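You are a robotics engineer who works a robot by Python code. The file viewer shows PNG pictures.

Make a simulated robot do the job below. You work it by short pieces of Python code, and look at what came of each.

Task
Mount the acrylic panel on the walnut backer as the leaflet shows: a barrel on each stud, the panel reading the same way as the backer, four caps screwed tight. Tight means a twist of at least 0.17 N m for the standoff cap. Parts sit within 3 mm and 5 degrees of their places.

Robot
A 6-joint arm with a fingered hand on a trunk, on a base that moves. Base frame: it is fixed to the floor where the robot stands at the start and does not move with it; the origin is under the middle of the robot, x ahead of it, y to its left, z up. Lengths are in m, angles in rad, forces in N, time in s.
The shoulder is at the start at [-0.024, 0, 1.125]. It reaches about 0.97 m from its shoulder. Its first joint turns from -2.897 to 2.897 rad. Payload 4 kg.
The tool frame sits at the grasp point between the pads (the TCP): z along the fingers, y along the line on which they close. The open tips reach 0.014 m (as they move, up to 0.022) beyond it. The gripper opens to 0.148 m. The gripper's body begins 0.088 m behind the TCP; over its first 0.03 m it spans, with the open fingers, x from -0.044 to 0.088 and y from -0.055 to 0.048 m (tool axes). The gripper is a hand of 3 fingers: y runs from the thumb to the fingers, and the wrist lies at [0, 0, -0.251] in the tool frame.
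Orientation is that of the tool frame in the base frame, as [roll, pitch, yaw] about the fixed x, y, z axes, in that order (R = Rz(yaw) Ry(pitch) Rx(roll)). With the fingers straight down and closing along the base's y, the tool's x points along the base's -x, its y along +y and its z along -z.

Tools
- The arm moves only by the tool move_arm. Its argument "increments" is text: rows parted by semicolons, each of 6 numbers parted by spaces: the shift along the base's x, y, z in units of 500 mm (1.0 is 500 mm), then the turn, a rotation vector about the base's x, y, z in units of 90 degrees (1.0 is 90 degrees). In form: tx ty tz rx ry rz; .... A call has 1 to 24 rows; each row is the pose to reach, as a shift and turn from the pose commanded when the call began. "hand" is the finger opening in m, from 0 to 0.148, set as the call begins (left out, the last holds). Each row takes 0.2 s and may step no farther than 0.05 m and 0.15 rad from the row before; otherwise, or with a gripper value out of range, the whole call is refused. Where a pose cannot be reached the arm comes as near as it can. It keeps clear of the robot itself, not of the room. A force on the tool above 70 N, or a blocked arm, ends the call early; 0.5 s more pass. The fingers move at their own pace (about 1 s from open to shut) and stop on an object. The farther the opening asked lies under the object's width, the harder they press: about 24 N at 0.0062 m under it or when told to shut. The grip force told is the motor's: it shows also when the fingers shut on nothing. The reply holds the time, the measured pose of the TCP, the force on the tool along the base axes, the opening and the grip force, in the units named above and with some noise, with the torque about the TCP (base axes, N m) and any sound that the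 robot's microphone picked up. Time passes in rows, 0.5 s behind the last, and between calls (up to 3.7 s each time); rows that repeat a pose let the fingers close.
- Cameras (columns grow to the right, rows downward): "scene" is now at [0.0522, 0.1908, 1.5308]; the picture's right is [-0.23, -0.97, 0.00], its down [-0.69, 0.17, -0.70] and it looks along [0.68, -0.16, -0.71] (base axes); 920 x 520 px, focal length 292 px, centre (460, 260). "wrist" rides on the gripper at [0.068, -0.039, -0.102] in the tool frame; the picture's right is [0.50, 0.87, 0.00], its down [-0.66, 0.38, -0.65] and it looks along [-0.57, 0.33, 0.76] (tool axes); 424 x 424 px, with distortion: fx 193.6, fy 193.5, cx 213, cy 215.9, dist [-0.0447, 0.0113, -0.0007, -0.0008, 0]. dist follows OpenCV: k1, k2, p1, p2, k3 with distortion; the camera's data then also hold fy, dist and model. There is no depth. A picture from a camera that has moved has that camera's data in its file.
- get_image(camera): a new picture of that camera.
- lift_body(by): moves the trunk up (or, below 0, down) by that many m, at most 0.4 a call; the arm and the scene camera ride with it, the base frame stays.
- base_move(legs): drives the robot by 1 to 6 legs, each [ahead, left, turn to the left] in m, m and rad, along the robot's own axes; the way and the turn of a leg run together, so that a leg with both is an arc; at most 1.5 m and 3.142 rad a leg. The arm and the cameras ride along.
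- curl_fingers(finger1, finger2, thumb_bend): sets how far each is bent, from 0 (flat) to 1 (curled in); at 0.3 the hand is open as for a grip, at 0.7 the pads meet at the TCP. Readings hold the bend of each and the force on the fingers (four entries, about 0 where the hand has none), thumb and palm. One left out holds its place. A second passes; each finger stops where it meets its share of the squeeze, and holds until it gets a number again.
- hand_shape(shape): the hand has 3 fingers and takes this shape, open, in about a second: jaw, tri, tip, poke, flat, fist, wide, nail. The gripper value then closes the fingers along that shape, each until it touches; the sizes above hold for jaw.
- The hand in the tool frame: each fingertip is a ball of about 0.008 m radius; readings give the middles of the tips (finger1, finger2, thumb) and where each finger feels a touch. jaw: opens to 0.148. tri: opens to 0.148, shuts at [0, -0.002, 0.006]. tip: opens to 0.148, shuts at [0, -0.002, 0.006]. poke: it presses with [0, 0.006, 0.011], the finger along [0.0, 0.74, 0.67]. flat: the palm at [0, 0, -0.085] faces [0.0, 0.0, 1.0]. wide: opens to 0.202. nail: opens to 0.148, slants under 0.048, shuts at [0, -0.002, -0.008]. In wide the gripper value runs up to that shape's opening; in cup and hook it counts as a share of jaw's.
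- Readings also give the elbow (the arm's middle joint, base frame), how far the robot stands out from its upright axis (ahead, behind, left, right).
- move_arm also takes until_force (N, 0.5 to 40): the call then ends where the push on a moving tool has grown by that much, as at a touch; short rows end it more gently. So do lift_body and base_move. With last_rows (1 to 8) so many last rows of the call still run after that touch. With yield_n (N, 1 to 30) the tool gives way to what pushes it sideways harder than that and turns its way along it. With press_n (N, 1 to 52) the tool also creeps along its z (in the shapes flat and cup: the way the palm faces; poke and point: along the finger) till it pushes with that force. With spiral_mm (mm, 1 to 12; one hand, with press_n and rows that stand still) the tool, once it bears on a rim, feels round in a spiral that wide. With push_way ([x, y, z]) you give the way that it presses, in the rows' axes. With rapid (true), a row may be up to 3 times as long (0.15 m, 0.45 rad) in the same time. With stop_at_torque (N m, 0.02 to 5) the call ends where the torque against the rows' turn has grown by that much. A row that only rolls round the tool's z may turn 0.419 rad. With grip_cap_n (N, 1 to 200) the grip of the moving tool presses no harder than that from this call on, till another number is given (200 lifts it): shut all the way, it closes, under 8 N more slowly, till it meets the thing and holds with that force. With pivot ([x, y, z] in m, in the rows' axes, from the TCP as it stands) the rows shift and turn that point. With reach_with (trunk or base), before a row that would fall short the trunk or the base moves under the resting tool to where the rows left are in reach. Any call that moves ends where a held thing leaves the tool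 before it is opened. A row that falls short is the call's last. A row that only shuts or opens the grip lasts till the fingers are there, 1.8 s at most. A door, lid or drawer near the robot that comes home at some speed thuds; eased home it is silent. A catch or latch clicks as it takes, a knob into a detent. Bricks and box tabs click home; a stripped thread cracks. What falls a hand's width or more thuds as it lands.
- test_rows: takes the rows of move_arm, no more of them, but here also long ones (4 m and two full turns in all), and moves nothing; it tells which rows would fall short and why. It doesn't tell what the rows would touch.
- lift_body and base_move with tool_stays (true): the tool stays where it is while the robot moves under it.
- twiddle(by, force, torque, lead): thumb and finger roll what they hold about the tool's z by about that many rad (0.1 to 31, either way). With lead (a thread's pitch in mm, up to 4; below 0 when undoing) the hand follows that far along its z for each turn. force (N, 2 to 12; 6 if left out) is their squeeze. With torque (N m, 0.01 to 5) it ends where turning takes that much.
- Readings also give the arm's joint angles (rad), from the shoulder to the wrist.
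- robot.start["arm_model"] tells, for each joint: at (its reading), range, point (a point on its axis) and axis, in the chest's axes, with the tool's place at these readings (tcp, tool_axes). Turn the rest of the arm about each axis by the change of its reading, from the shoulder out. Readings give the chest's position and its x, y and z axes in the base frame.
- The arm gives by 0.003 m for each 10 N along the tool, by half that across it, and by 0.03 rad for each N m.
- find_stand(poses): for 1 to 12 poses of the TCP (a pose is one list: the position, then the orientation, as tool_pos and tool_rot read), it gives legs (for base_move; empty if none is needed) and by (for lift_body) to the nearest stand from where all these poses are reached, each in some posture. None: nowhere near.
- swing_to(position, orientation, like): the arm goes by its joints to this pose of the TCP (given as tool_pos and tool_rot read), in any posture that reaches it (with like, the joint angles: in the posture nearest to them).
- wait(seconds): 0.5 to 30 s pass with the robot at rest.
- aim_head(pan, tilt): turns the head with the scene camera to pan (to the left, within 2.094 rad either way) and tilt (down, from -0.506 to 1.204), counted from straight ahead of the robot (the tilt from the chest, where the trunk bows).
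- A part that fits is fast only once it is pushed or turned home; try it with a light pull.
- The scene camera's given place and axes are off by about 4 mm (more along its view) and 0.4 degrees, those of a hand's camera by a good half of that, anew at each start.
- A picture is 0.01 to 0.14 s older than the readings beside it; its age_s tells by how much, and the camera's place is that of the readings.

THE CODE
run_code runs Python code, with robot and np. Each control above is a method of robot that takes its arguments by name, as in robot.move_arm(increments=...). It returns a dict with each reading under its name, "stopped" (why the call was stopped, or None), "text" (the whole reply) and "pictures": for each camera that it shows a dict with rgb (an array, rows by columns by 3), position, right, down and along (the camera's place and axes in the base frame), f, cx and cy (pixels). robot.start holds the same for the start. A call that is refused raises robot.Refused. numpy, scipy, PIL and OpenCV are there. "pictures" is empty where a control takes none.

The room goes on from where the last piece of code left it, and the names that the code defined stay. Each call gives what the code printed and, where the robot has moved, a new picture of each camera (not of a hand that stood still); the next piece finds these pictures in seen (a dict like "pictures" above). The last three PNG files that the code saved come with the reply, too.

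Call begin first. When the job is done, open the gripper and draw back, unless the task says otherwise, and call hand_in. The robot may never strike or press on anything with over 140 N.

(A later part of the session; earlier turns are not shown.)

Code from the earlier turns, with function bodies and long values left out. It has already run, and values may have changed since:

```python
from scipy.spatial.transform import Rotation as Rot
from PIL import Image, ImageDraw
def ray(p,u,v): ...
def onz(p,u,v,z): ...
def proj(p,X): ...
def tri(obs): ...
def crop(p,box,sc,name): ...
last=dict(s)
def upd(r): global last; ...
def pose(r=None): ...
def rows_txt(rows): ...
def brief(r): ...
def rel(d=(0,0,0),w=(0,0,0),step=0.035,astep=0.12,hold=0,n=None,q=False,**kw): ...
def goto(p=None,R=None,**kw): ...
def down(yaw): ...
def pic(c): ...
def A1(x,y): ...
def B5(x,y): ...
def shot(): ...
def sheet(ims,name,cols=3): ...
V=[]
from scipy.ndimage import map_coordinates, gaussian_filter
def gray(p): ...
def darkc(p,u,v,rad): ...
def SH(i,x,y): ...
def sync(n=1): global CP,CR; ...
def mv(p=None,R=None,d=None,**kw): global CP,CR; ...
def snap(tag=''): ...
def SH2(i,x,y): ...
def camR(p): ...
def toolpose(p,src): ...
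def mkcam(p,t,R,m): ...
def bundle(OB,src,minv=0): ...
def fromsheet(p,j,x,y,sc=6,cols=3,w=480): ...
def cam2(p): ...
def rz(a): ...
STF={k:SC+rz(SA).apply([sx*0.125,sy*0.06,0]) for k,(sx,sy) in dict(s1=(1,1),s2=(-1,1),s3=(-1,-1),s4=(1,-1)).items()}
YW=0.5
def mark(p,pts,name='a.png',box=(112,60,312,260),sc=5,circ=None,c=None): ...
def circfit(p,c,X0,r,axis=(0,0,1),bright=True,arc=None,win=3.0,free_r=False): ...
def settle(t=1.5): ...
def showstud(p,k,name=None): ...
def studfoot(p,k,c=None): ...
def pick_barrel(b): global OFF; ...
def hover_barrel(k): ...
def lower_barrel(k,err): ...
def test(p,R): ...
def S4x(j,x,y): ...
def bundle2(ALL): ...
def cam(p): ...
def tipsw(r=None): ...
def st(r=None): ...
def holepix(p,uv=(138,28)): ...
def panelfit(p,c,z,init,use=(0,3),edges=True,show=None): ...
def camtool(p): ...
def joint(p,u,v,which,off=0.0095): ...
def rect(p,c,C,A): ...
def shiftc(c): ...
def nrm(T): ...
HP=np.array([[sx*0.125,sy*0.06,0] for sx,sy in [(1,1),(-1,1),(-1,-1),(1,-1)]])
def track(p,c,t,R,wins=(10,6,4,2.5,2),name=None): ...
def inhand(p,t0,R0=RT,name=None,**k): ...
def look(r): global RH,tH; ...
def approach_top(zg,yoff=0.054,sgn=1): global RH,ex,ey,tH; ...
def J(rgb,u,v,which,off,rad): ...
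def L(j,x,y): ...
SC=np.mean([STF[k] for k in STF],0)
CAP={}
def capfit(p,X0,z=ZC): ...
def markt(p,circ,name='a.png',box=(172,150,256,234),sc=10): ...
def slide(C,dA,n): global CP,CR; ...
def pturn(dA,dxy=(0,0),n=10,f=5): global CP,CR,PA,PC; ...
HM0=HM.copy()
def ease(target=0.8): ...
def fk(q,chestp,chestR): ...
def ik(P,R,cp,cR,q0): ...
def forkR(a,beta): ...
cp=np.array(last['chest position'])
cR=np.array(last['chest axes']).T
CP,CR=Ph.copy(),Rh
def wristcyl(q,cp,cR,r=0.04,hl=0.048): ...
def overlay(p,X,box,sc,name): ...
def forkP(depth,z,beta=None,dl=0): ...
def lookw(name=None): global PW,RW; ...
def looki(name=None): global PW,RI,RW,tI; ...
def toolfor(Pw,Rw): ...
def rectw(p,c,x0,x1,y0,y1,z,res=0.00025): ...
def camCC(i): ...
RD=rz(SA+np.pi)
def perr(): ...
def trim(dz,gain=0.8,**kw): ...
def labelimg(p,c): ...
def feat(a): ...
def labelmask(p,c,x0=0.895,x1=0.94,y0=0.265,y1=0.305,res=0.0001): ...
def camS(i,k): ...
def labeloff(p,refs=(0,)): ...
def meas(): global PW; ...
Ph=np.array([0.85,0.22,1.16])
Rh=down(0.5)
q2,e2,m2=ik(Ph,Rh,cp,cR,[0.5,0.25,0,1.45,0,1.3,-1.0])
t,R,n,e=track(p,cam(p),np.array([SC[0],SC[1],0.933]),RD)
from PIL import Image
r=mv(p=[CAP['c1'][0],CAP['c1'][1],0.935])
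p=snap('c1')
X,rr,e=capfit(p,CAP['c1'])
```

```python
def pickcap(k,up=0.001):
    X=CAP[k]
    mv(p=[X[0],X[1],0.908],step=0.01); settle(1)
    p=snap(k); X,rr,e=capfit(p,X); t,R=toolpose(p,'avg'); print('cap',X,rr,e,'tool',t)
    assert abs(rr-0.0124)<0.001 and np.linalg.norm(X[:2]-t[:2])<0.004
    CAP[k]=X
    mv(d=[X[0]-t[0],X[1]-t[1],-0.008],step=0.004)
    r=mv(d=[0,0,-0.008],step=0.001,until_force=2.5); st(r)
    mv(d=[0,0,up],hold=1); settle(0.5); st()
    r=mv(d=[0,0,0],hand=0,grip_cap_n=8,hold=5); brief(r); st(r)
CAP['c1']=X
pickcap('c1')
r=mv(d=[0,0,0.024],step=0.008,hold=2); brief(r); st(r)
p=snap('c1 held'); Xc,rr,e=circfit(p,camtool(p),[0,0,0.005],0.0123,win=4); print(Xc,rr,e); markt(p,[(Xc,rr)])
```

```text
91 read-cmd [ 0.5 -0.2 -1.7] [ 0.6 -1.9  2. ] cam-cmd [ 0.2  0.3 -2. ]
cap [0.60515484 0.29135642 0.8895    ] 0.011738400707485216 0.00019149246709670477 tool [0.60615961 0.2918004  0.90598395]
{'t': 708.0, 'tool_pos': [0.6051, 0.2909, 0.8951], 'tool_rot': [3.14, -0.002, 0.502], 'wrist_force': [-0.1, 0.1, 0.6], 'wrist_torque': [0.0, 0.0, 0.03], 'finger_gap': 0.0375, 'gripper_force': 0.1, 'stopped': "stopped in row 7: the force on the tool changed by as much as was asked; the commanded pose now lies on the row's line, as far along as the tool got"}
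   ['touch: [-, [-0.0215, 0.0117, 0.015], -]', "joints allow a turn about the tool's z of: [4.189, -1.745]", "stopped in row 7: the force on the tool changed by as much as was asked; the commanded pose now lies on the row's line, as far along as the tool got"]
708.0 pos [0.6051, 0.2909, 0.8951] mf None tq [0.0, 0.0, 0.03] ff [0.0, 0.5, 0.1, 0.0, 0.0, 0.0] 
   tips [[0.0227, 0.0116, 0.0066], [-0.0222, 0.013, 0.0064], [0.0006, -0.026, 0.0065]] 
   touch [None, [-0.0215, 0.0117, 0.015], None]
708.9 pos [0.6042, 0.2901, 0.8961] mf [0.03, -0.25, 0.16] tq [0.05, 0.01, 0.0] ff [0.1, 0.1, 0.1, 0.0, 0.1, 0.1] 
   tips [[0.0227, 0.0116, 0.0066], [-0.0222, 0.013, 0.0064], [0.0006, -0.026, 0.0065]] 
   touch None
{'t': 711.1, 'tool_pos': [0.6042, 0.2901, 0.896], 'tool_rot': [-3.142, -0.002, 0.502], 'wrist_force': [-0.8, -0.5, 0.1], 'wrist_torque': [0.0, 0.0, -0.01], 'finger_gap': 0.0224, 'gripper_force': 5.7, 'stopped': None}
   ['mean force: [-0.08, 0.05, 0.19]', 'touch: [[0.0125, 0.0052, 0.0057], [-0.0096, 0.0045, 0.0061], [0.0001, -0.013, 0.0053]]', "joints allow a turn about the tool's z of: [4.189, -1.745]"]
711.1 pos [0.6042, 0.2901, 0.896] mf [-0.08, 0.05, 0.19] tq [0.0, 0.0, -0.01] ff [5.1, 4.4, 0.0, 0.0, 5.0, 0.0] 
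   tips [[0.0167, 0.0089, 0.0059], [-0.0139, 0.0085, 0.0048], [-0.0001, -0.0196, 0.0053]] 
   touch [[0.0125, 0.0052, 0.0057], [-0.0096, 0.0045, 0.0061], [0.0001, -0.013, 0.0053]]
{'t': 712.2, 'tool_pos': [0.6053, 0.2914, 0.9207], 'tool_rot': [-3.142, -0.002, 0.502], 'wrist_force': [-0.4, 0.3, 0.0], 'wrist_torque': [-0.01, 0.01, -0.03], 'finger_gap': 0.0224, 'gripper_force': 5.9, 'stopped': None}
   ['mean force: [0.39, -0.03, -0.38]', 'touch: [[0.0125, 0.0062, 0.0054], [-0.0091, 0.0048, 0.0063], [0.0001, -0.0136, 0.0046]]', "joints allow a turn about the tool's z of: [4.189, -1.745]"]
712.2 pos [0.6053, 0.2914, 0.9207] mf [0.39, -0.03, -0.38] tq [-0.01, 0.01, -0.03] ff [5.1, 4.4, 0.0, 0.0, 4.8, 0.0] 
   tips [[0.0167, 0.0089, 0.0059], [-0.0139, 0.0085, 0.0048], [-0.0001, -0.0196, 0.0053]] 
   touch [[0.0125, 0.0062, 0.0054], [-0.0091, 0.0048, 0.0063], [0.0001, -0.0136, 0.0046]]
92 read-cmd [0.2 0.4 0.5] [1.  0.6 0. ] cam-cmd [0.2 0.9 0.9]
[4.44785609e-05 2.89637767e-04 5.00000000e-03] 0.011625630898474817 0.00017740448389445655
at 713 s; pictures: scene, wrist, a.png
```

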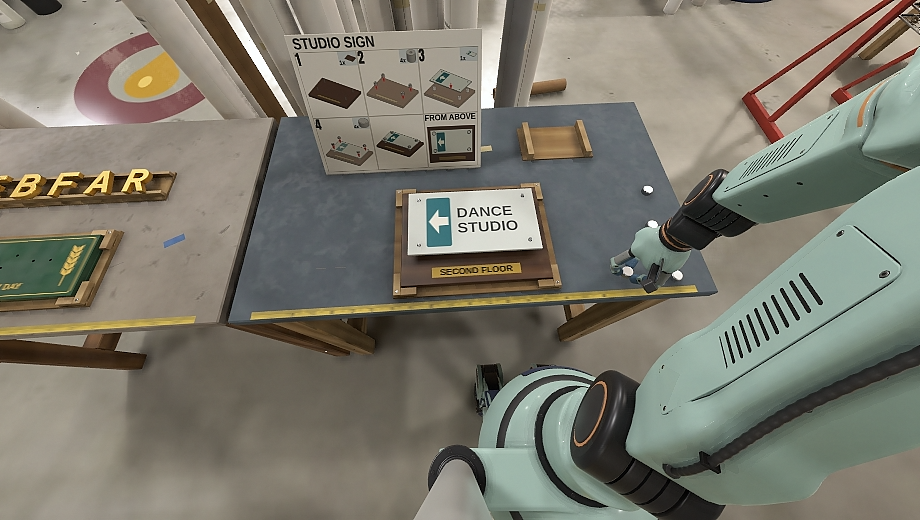

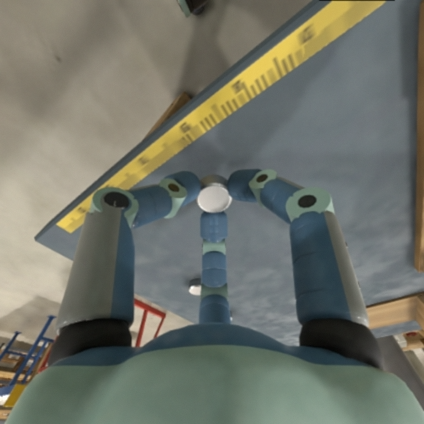

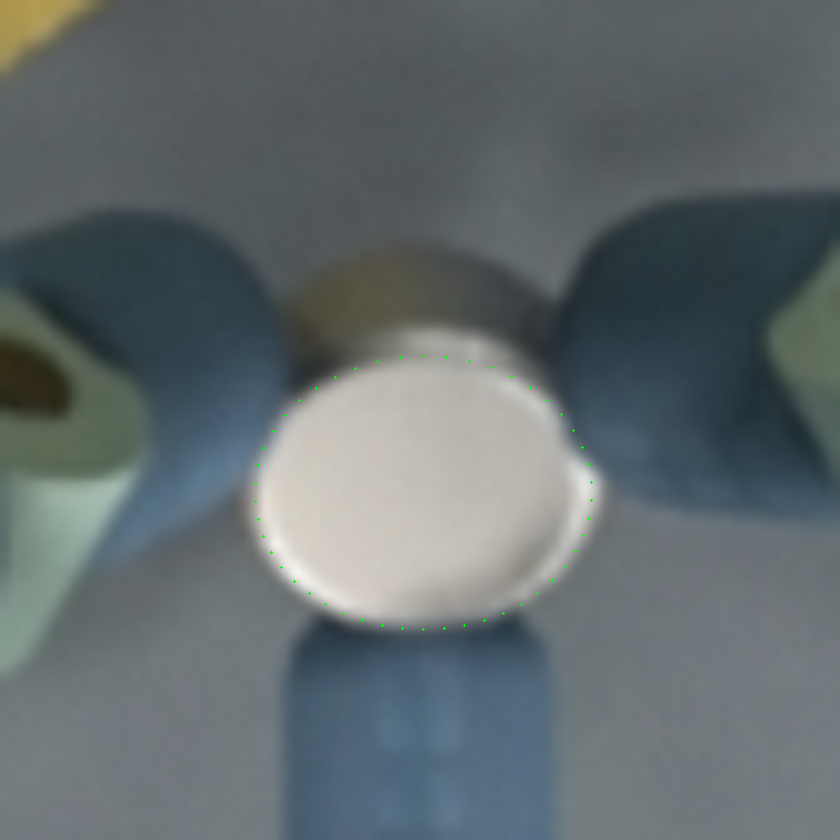

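```python
mv(d=[0,0,0.065],step=0.02)
S=STF['s2']
mv(p=[S[0],S[1],0.985],step=0.03); settle(2.5)
p=snap('s2 high'); st()
t,R,n,e=track(p,cam(p),np.array([SC[0],SC[1],0.933]),RD,name='b.png'); print(t,R.as_rotvec(),n,e)
print(HP, RD.as_rotvec())
mark(p,[S],circ=[(S,0.003),([S[0],S[1],0.933],0.00425)],box=(172,130,256,224),sc=10)
```

```text
93 read-cmd [ 0.3  1.3 -1.6] [ 1.4 -0.4  1. ] cam-cmd [ 0.9  0.6 -1.2]
719.0 pos [0.8187, 0.2221, 0.9834] mf [0.15, 0.17, -0.78] tq [0.06, -0.02, -0.03] ff [4.8, 3.6, 0.0, 0.1, 5.0, 0.0] 
   tips [[0.0154, 0.0079, 0.0054], [-0.015, 0.0082, 0.0057], [-0.0004, -0.019, 0.0058]] 
   touch [[0.0113, 0.006, 0.0054], [-0.0103, 0.0045, 0.0054], [0.0, -0.0128, 0.006]]
[0.9475867  0.16896439 0.93282984] [ 6.75623520e-05  1.47423812e-03 -3.08914187e+00] 295 0.11171188951214645
[[ 0.125  0.06   0.   ]
 [-0.125  0.06   0.   ]
 [-0.125 -0.06   0.   ]
 [ 0.125 -0.06   0.   ]] [-0.         -0.         -3.08129265]
at 719 s; pictures: scene, wrist, b.png, a.png
```

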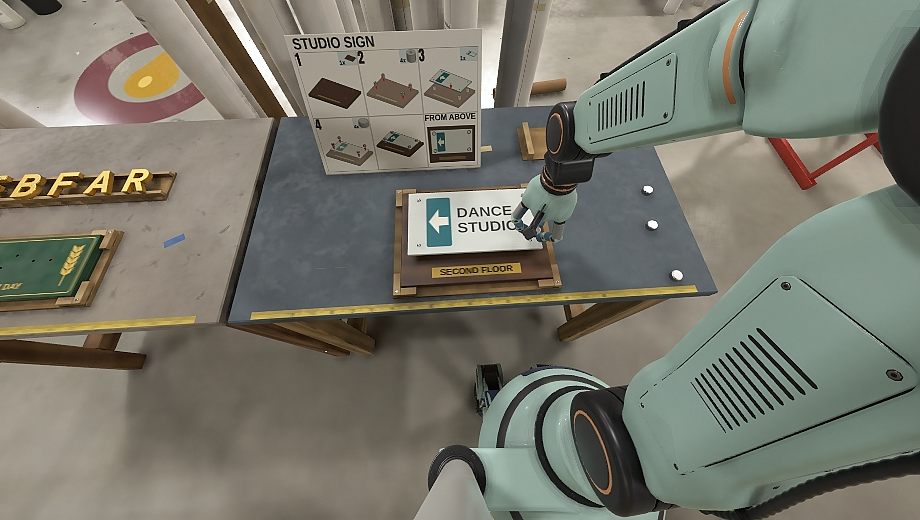

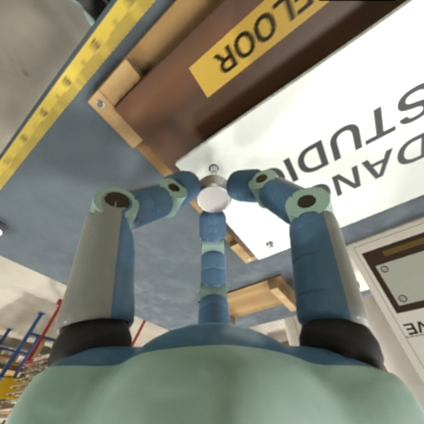

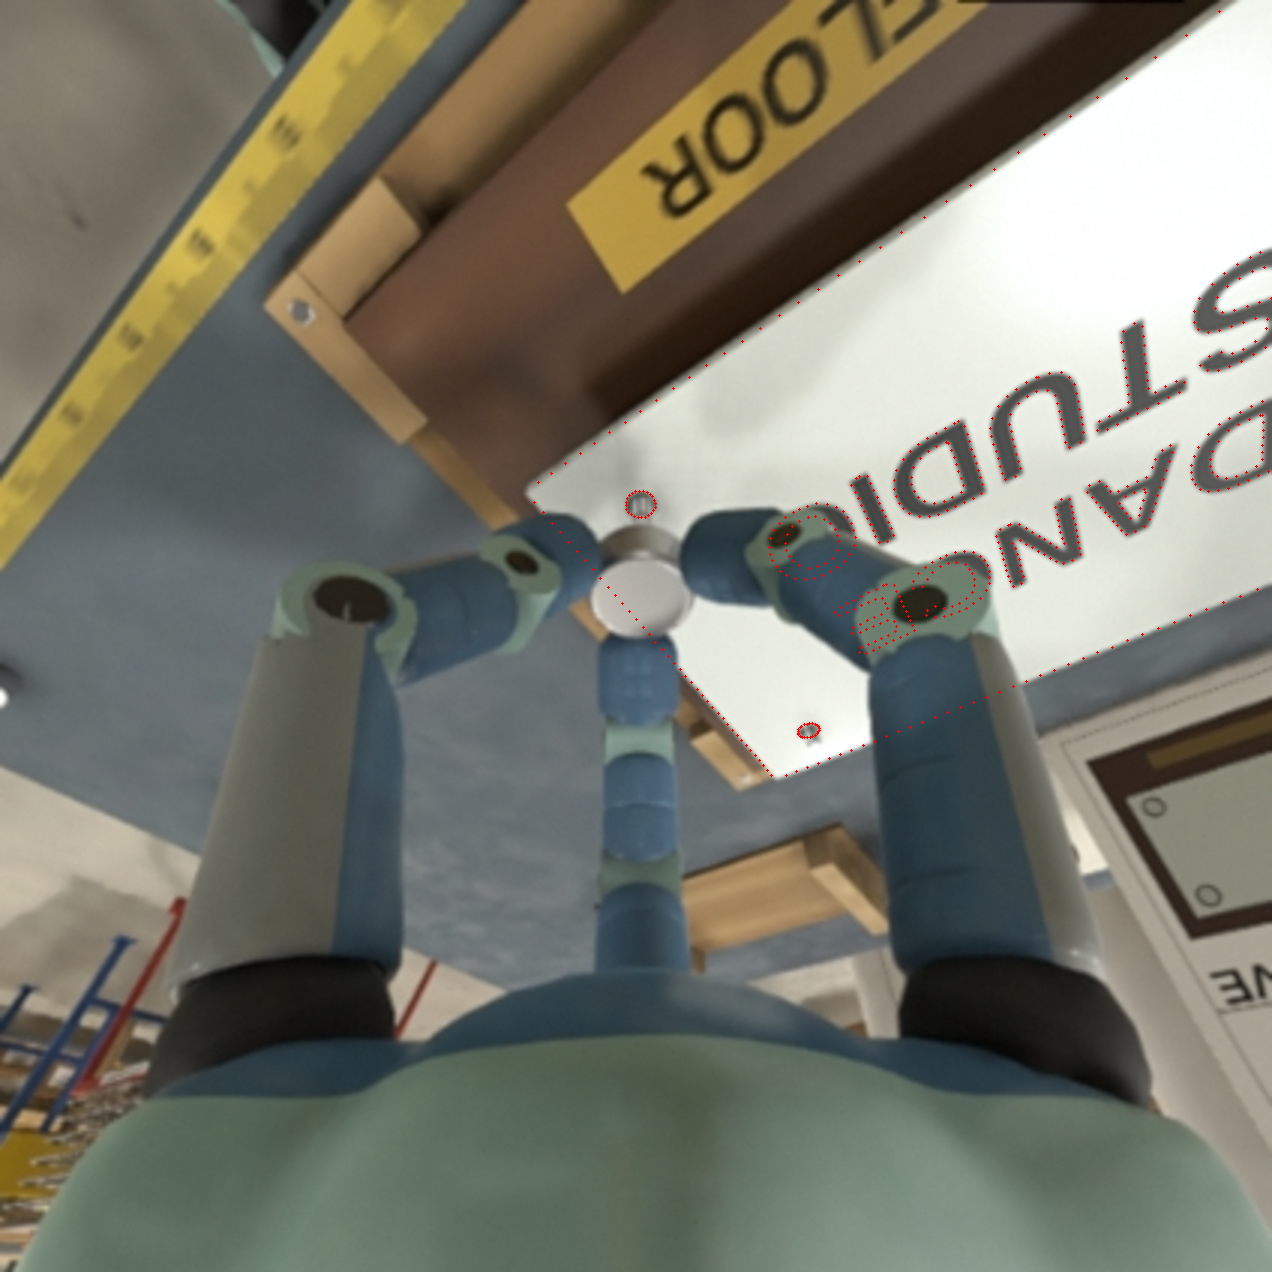

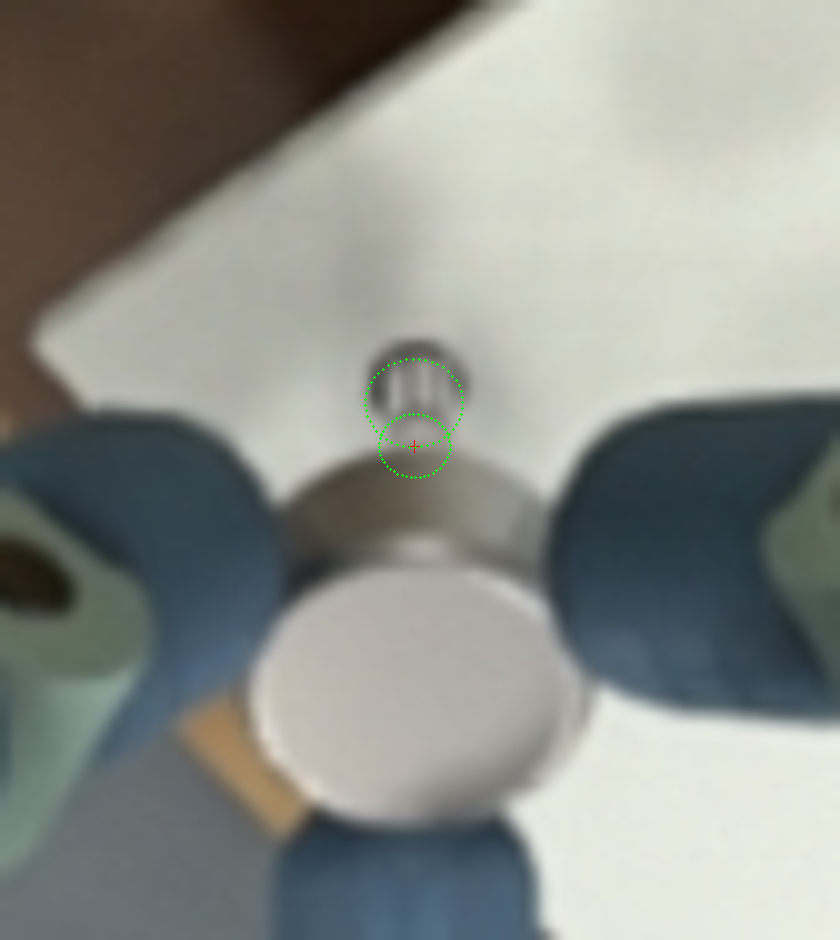

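```python
TP0=t.copy();RP0=R
def studview(p,k,name=None):
    c=cam(p); t,R,n,e=track(p,c,TP0,RP0)
    Hs=t+R.apply(HP); H=Hs[np.argmin(np.linalg.norm(Hs[:,:2]-STF[k][:2],axis=1))]
    v=H-c['position']; v[2]=0; v/=np.linalg.norm(v); lat=np.array([-v[1],v[0],0])
    # vertical plane through hole centre, facing camera
    xs=np.arange(-0.009,0.00901,0.00005); zs=np.arange(0.016,-0.010,-0.00005)
    Pw=H+xs[None,:,None]*lat+zs[:,None,None]*np.array([0,0,1.])
    uv=proj(c,Pw.reshape(-1,3)); im=np.stack([map_coordinates(p['rgb'][...,i].astype(float),[uv[:,1],uv[:,0]],order=3) for i in range(3)],-1).reshape(len(zs),len(xs),3)
    I=Image.fromarray(np.clip(im,0,255).astype('uint8')); d=ImageDraw.Draw(I)
    for x in (-0.003,0,0.003):
        for z in np.arange(-0.004,0.0121,0.002):
            u=(x+0.009)/0.00005;w=(0.016-z)/0.00005; d.ellipse([u-1,w-1,u+1,w+1],fill='red' if abs(z)>1e-6 else 'blue')
    d.text((3,3),'%s lat %.2f %.2f'%(k,lat[0],lat[1]),fill='blue')
    print(k,'panel',t.round(4),round(R.as_rotvec()[2]+np.pi,4),n,round(e,2),'hole',H.round(4),'lat',lat.round(2))
    return I,H,lat,im
def hcat(ims,name='a.png'):
    W=sum(i.width for i in ims);Hh=max(i.height for i in ims); o=Image.new('RGB',(W,Hh)); x=0
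    for i in ims: o.paste(i,(x,0)); x+=i.width
    o.save(name)
ims=[]
for yw in (0.5,2.07):
    R_=down(yw); off=R_.apply([0.068,-0.039,0]); off/=np.linalg.norm(off)
    mv(p=[S[0]-off[0]*0.022,S[1]-off[1]*0.022,0.970],R=R_); settle(1)
    p=snap('s2 v'); ims.append(studview(p,'s2')[0])
hcat(ims)
```

```text
94 read-cmd [ 0.2 -0.5 -1.7] [-1.4 -0.8  3. ] cam-cmd [ 1.5  0.2 -2.9]
s2 panel [0.9473 0.168  0.934 ] 0.0542 304 0.11 hole [0.8192 0.2212 0.9336] lat [ 0.86 -0.52  0.  ]
95 read-cmd [ 0.3 -0.8 -0.3] [ 0.1  1.9 -1. ] cam-cmd [0.6 1.3 0.9]
s2 panel [0.9462 0.1689 0.9336] 0.0537 603 0.1 hole [0.8181 0.2221 0.9342] lat [0.51 0.86 0.  ]
at 726 s; pictures: scene, wrist, a.png
```

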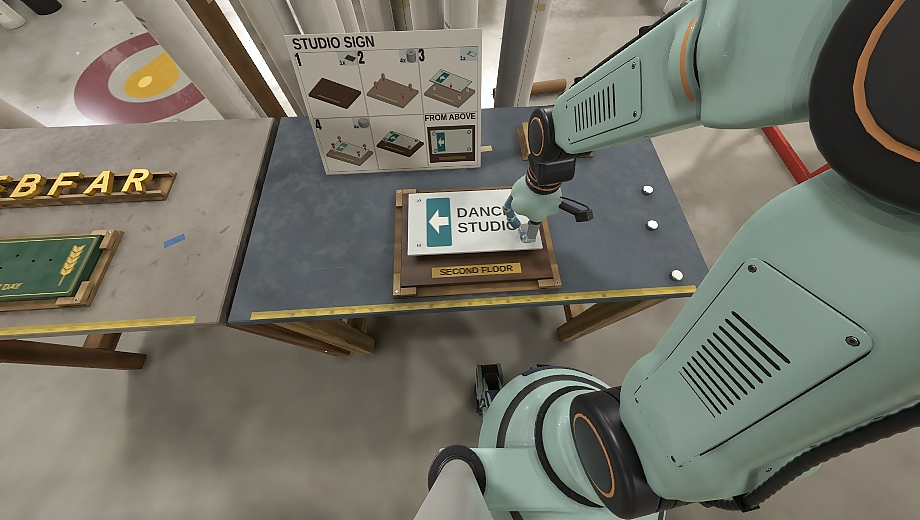

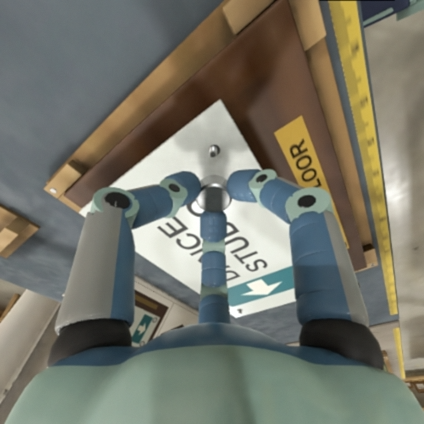

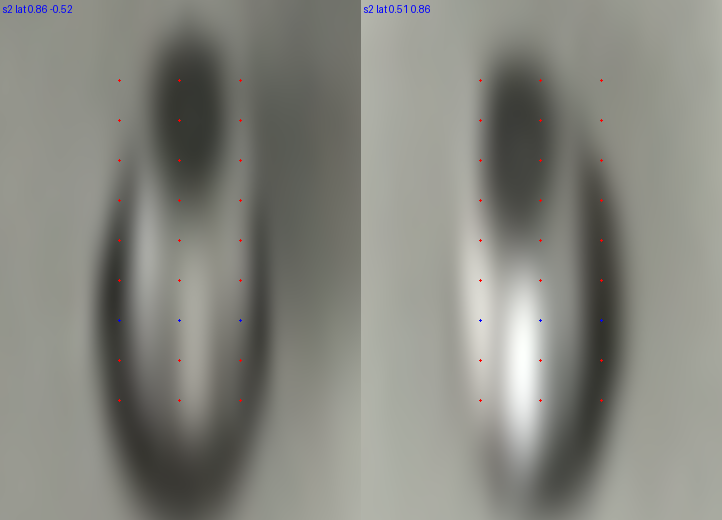

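```python
ims=[]
for i in (93,94,95):
    ims.append(mark(V[i],[],name=None,box=(188,166,240,220),sc=11,circ=[((0.0010,-0.0004,0.0158),0.0125),((0.0010,-0.0004,0.0045),0.0125),((0.0010,-0.0004,0.003),0.011)],c=camtool(V[i])))
hcat(ims)
```

```text
at 726 s; pictures: a.png
```

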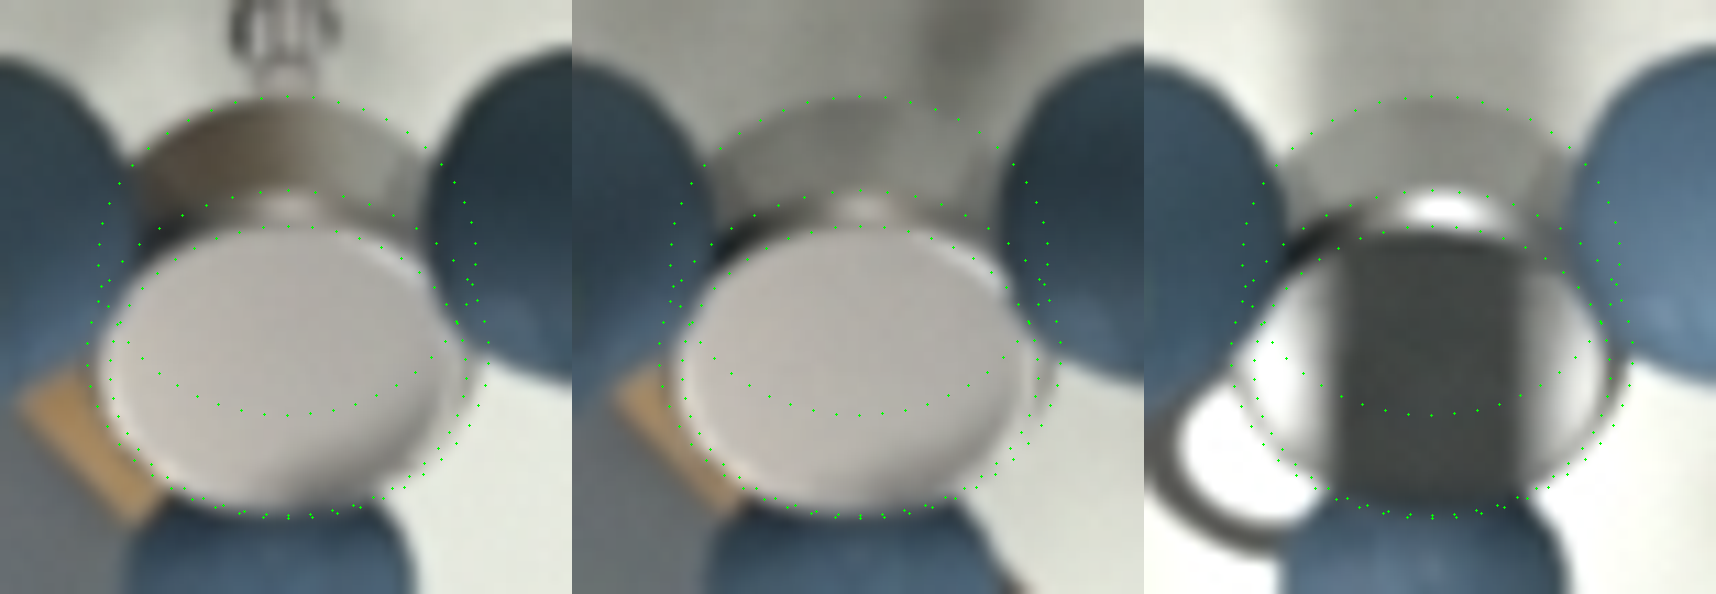

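```python
SOFF={'s2':np.array([-0.00015,-0.0012,0.0077])}
CT=np.array([0.0008,-0.0008,0.0158])   # cap bottom centre in tool frame
def look(k,tag=''):
    p=snap(k+tag); c=cam(p); t,R,n,e=track(p,c,TP0,RP0); tt,TR=toolpose(p,'avg')
    Hs=t+R.apply(HP); H=Hs[np.argmin(np.linalg.norm(Hs[:,:2]-STF[k][:2],axis=1))]
    Sx=H+SOFF[k]; C=tt+TR.apply(CT); err=Sx-C
    tilt=np.cross(TR.apply([0,0,-1]),R.apply([0,0,1]))
    print('  stud-cap mm',(err*1000).round(2),'tilt',tilt.round(4),'panel',t.round(4),round(R.as_rotvec()[2]+np.pi,4),n,round(e,2))
    return err,p,H
def align(k,gap=0.002,tol=0.00035,it=5):
    for i in range(it):
        err,p,H=look(k)
        d=err+[0,0,gap]
        if np.linalg.norm(d[:2])<tol and abs(d[2])<0.001: return err
        mv(d=d,step=0.003,hold=1); settle(0.7)
    return look(k)[0]
Y0=2.07
Rw=down(Y0); tgt=np.array([0.8185,0.2207,0.9407+0.004])-Rw.apply(CT)
mv(p=[tgt[0],tgt[1],0.970],R=Rw); mv(p=tgt,step=0.004); settle(1)
align('s2'); st(); print(last['text'])
```

```text
96 read-cmd [-0.3  0.  -0.5] [ 1.   2.4 -1. ] cam-cmd [ 1.3  0.  -0.2]
  stud-cap mm [-0.03  1.01 -2.16] tilt [0.    0.003 0.   ] panel [0.947  0.1692 0.9338] 0.0501 511 0.1
97 read-cmd [-0.9  0.1 -1.7] [ 1.   2.4 -1. ] cam-cmd [-0.8  0.4  0.4]
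  stud-cap mm [ 1.16 -0.24 -2.37] tilt [-0.0005  0.0019  0.    ] panel [0.9468 0.1695 0.9331] 0.0519 513 0.1
98 read-cmd [-0.1  0.5 -0.6] [ 1.   2.4 -1. ] cam-cmd [1.9 0.8 1.1]
  stud-cap mm [-0.5  -0.15 -2.03] tilt [-0.0004  0.0024  0.    ] panel [0.9481 0.1696 0.934 ] 0.0507 512 0.1
99 read-cmd [-1.1 -0.2 -0.2] [ 0.1  1.9 -1. ] cam-cmd [-0.7  0.4 -0.8]
  stud-cap mm [ 0.41 -0.11 -1.9 ] tilt [-0.0007  0.0023  0.    ] panel [0.9466 0.169  0.9333] 0.0506 511 0.1
100 read-cmd [-1.4  0.4 -0.3] [ 0.1  1.9 -1. ] cam-cmd [-0.7  0.7  0.5]
  stud-cap mm [-0.12 -0.21 -2.24] tilt [-0.0003  0.0025  0.    ] panel [0.9464 0.1692 0.9336] 0.0512 516 0.1
736.0 pos [0.8192, 0.2213, 0.9597] mf [-0.01, -0.12, -0.5] tq [-0.01, 0.0, 0.0] ff [6.4, 4.9, 0.0, 0.0, 5.6, 0.1] 
   tips [[0.0157, 0.0092, 0.0046], [-0.0151, 0.0076, 0.0063], [0.0, -0.0186, 0.0061]] 
   touch [[0.0112, 0.0068, 0.0044], [-0.0098, 0.0046, 0.0059], [0.0002, -0.0126, 0.0055]]
t: 736.0
tool_pos: [0.8192, 0.2213, 0.9597]
tool_rot: [-3.14, -0.001, 2.069]
wrist_force: [0.1, 0.2, -0.3]
mean force: [-0.01, -0.12, -0.5]
wrist_torque: [-0.01, 0.0, 0.0]
finger_gap: 0.0224
gripper_force: 6.3
shape: tip
bend: [0.65, 0.65, 0.63]
finger forces: [6.4, 4.9, 0.0, 0.0, 5.6, 0.1]
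fingertips: [[0.0157, 0.0092, 0.0046], [-0.0151, 0.0076, 0.0063], [0.0, -0.0186, 0.0061]]
touch: [[0.0112, 0.0068, 0.0044], [-0.0098, 0.0046, 0.0059], [0.0002, -0.0126, 0.0055]]
joint angles: [-0.138, 0.152, 0.0, 2.26, -0.037, 0.599, -1.906]
elbow: [0.7861, 0.4439, 1.4723]
trunk travel left (down, up): [-0.275, 0.042]
robot x, y, heading: [0.7744, 0.5612, -1.579]
stands out: [0.393, 0.278, 0.335, 0.26]
chest position: [0.7746, 0.6145, 1.1288]
chest axes: [[-0.0046, -0.9912, -0.1321], [1.0, -0.0046, 0.0], [-0.0006, -0.1321, 0.9912]]
head pan, tilt: [0.0, 1.152]
at 736 s; pictures: scene, wrist
```

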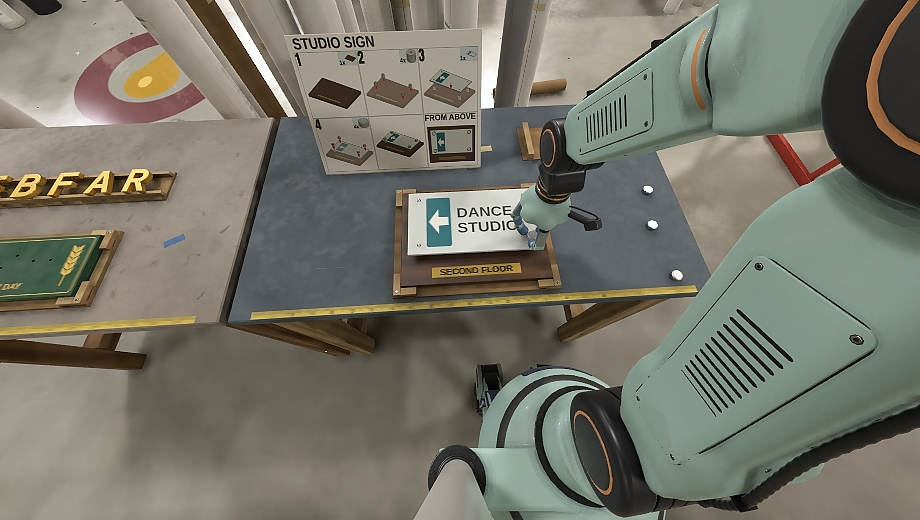

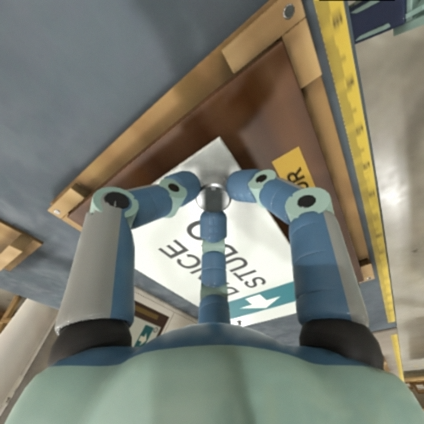

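```python
r=mv(d=[0,0,-0.008],step=0.0005,until_force=2.0); st(r)
err,p,H=look('s2'); st()
def capim(p,name=None): return mark(p,[],name=name,box=(180,150,248,222),sc=8,circ=[((CT[0],CT[1],CT[2]),0.0123),((CT[0],CT[1],CT[2]-0.0128),0.011)],c=camtool(p))
hcat([capim(V[-2]),capim(V[-1])])
```

```text
{'t': 739.2, 'tool_pos': [0.8211, 0.2204, 0.9538], 'tool_rot': [-3.14, -0.002, 2.069], 'wrist_force': [-1.2, -0.6, -2.6], 'wrist_torque': [0.02, 0.03, 0.0], 'finger_gap': 0.022, 'gripper_force': 5.4, 'stopped': "stopped in row 13: the force on the tool changed by as much as was asked; the commanded pose now lies on the row's line, as far along as the tool got"}
   ['touch: [[0.0119, 0.0059, 0.0059], [-0.0086, 0.0056, 0.0061], [0.0001, -0.0125, 0.0065]]', "joints allow a turn about the tool's z of: [4.887, -1.047]", "stopped in row 13: the force on the tool changed by as much as was asked; the commanded pose now lies on the row's line, as far along as the tool got"]
739.2 pos [0.8211, 0.2204, 0.9538] mf None tq [0.02, 0.03, 0.0] ff [4.8, 3.7, 0.1, 0.1, 5.3, 0.1] 
   tips [[0.0173, 0.0091, 0.0058], [-0.0151, 0.0076, 0.0063], [0.0, -0.0186, 0.0061]] 
   touch [[0.0119, 0.0059, 0.0059], [-0.0086, 0.0056, 0.0061], [0.0001, -0.0125, 0.0065]]
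101 read-cmd [0. 0. 0.] [0. 0. 0.] cam-cmd [-0.4 -0.3 -0.7]
  stud-cap mm [-0.35  0.87  4.33] tilt [-0.0005  0.0023  0.    ] panel [0.9477 0.1691 0.9338] 0.0514 496 0.1
739.7 pos [0.8211, 0.2204, 0.9538] mf [-0.89, -0.61, -1.83] tq [0.01, -0.05, -0.04] ff [4.7, 3.7, 0.0, 0.0, 5.4, 0.0] 
   tips [[0.0173, 0.0091, 0.0058], [-0.0151, 0.0076, 0.0063], [0.0, -0.0186, 0.0061]] 
   touch [[0.0122, 0.0057, 0.0068], [-0.0092, 0.0051, 0.0065], [0.0, -0.0127, 0.0061]]
at 740 s; pictures: scene, wrist, a.png
```

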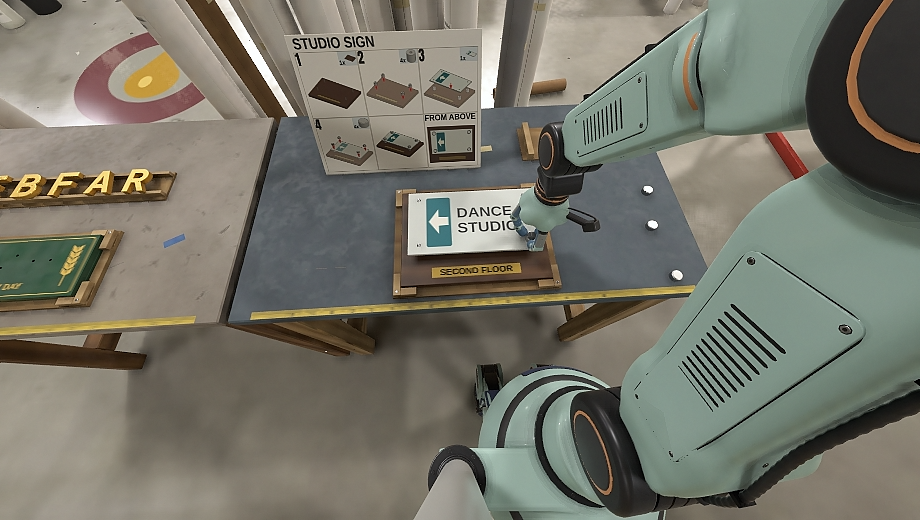

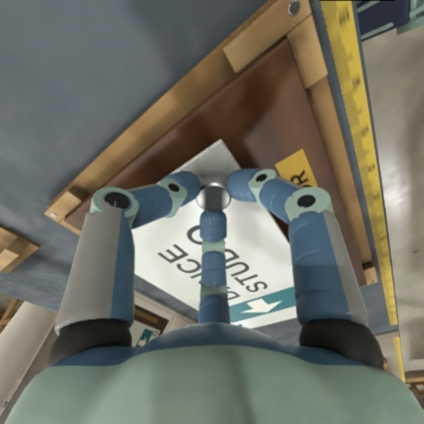

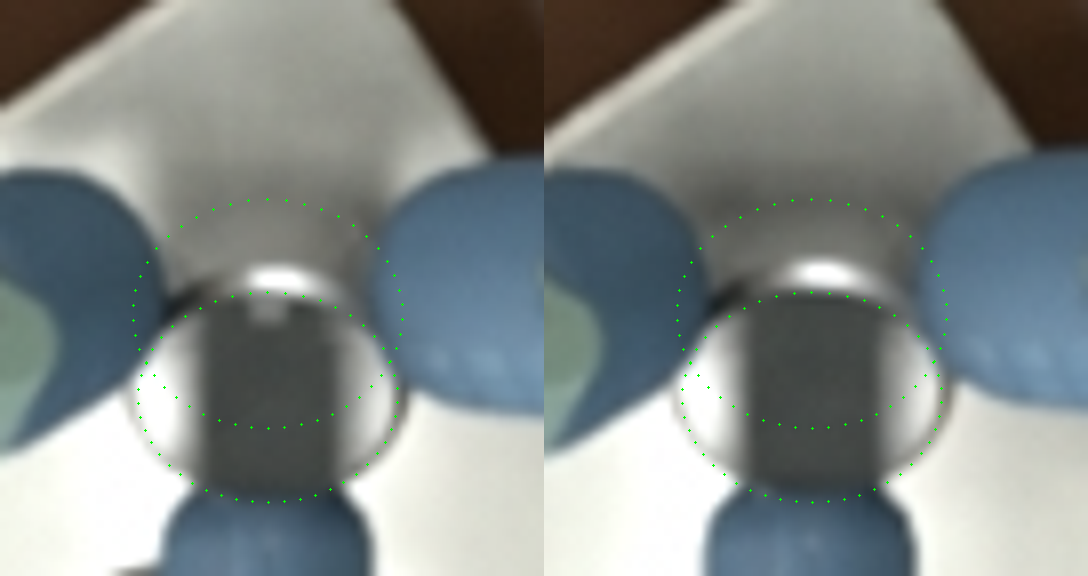

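```python
def wturn(ang,lead=0.001,astep=0.2,dz0=0,piv=None,hold=2,**kw):
    """clockwise (seen from above) by ang about the cap axis"""
    global CP,CR
    piv=CR.apply(CT if piv is None else piv); piv[2]=0
    n=int(np.ceil(abs(ang)/astep)); rows=[]
    for i in range(1,n+1):
        a=ang*i/n; Q=Rot.from_rotvec([0,0,-a]); rows.append((piv-Q.apply(piv)+[0,0,dz0-lead*a/(2*np.pi)],np.array([0,0,-a])))
    rows+=[rows[-1]]*hold
    r=upd(robot.move_arm(increments=rows_txt(rows),**kw))
    if r['stopped'] or 'short' in r['text']: CP,CR=pose(r); print(r['stopped'])
    else: CP=CP+rows[-1][0]; CR=Rot.from_rotvec(rows[-1][1])*CR
    print(r['t'],r['tool_pos'],r['tool_rot'],'F',r['wrist_force'],r.get('mean force'),'tq',r['wrist_torque'],'ff',r['finger forces'],[l for l in r['text'].split('\n') if 'sound' in l or 'joints allow' in l or 'hear' in l])
    return r
mv(d=[-0.0003,0.0003,-0.0005],hold=2); st()
for i in range(2):
    r=wturn(1.5,stop_at_torque=0.12)
    err,p,H=look('s2')
    if r['stopped']: break
hcat([capim(V[-3]),capim(V[-2]),capim(V[-1])])
```

```text
740.8 pos [0.8197, 0.2216, 0.9513] mf [1.1, -1.76, -0.77] tq [-0.01, 0.01, 0.01] ff [6.0, 6.1, 0.0, 0.0, 6.7, 0.0] 
   tips [[0.0158, 0.0086, 0.006], [-0.0151, 0.0076, 0.0063], [0.0002, -0.0184, 0.0052]] 
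   touch [[0.0103, 0.0062, 0.0056], [-0.0097, 0.0065, 0.0058], [0.0002, -0.0131, 0.0048]]
743.0 [0.8177, 0.2199, 0.9519] [-3.14, -0.002, 0.568] F [0.0, 0.0, -0.8] [-0.39, 0.43, -1.2] tq [-0.01, 0.04, 0.05] ff [5.3, 4.4, 0.0, 0.0, 5.2, 0.1] ["joints allow a turn about the tool's z of: [3.316, -2.618]"]
102 read-cmd [-1.7  0.  -1.2] [ 0. -0.  1.] cam-cmd [-0.6 -0.4 -0.3]
  stud-cap mm [-0.82  1.39  3.16] tilt [-0.013  -0.035  -0.0001] panel [0.9463 0.1714 0.9369] 0.0638 174 0.2
745.8 [0.818, 0.2211, 0.9531] [-3.139, 0.001, -0.931] F [-0.4, 0.2, -2.0] [-1.18, 0.09, -0.83] tq [0.0, 0.0, 0.03] ff [5.1, 4.5, 0.0, 0.0, 4.3, 0.1] ["joints allow a turn about the tool's z of: [1.92, -4.014]"]
103 read-cmd [-0.5 -0.1  0.1] [3. 1. 0.] cam-cmd [0.2 1.5 0.8]
  stud-cap mm [-0.71 -0.21  3.26] tilt [-0.0142 -0.0046 -0.    ] panel [0.9468 0.1698 0.9344] 0.055 232 0.28
at 746 s; pictures: scene, wrist, a.png
```

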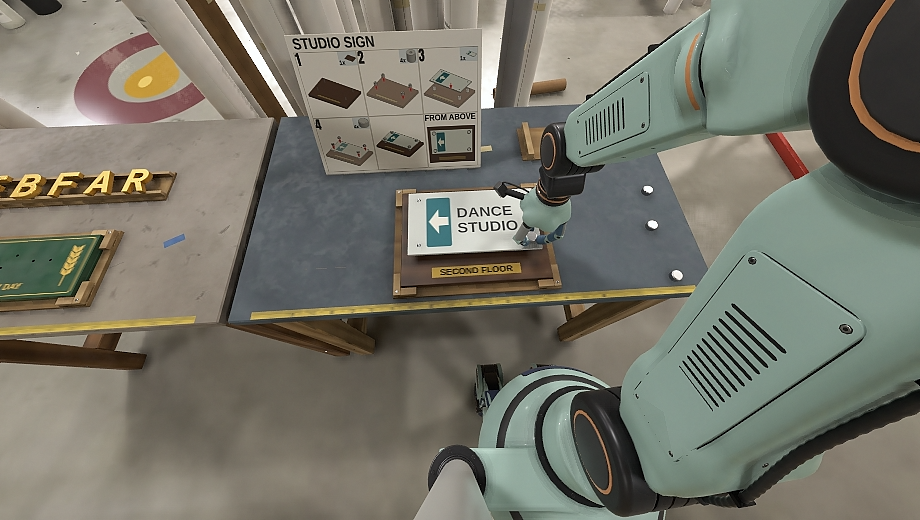

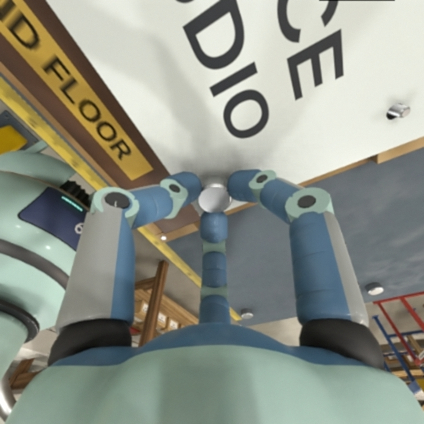

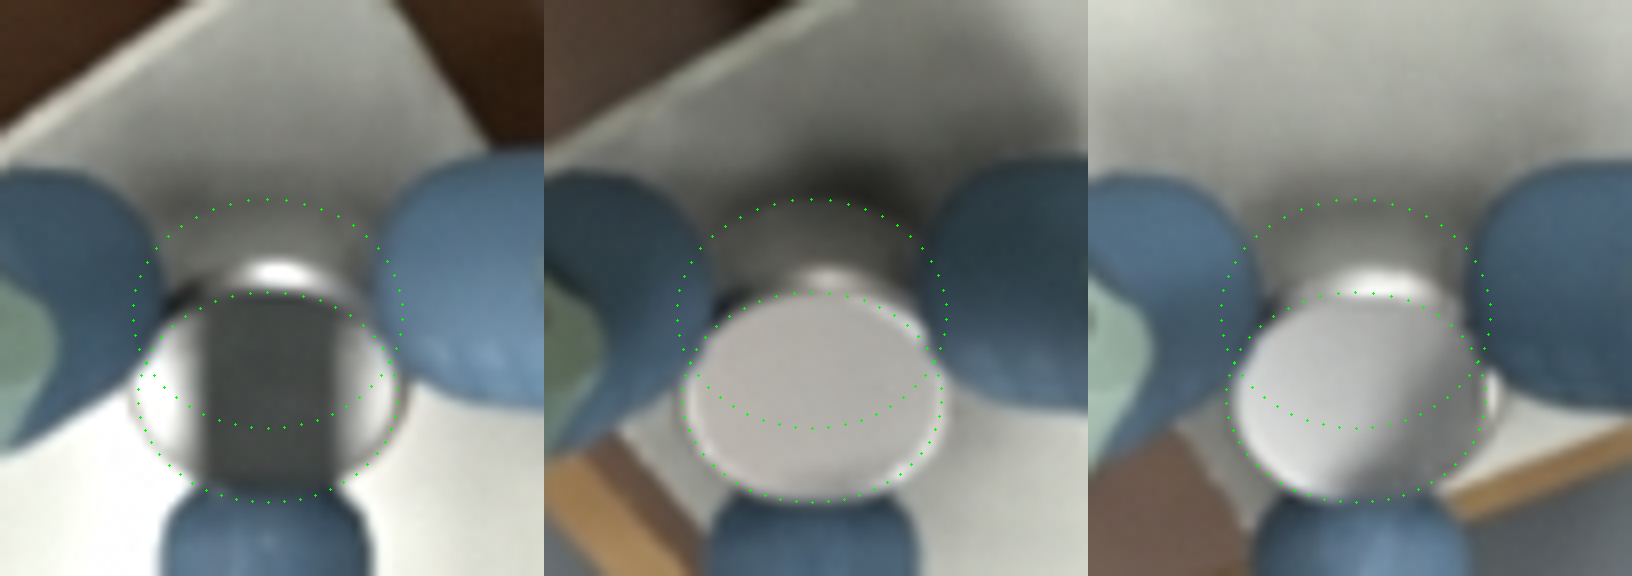

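```python
for i,nm in ((102,'a.png'),(103,'b.png')):
    t,R,n,e=track(V[i],cam(V[i]),TP0,RP0,wins=(4,3,2.5,2),name=nm); print(t,R.as_euler('xyz'),n,e)
```

```text
[0.94629462 0.17140012 0.93697524] [ 0.01212409  0.03465822 -3.07800314] 174 0.20372822409733263
[0.94681966 0.169795   0.93441832] [ 0.01219951  0.00510102 -3.08690241] 233 0.2900414204296271
at 746 s; pictures: a.png, b.png
```

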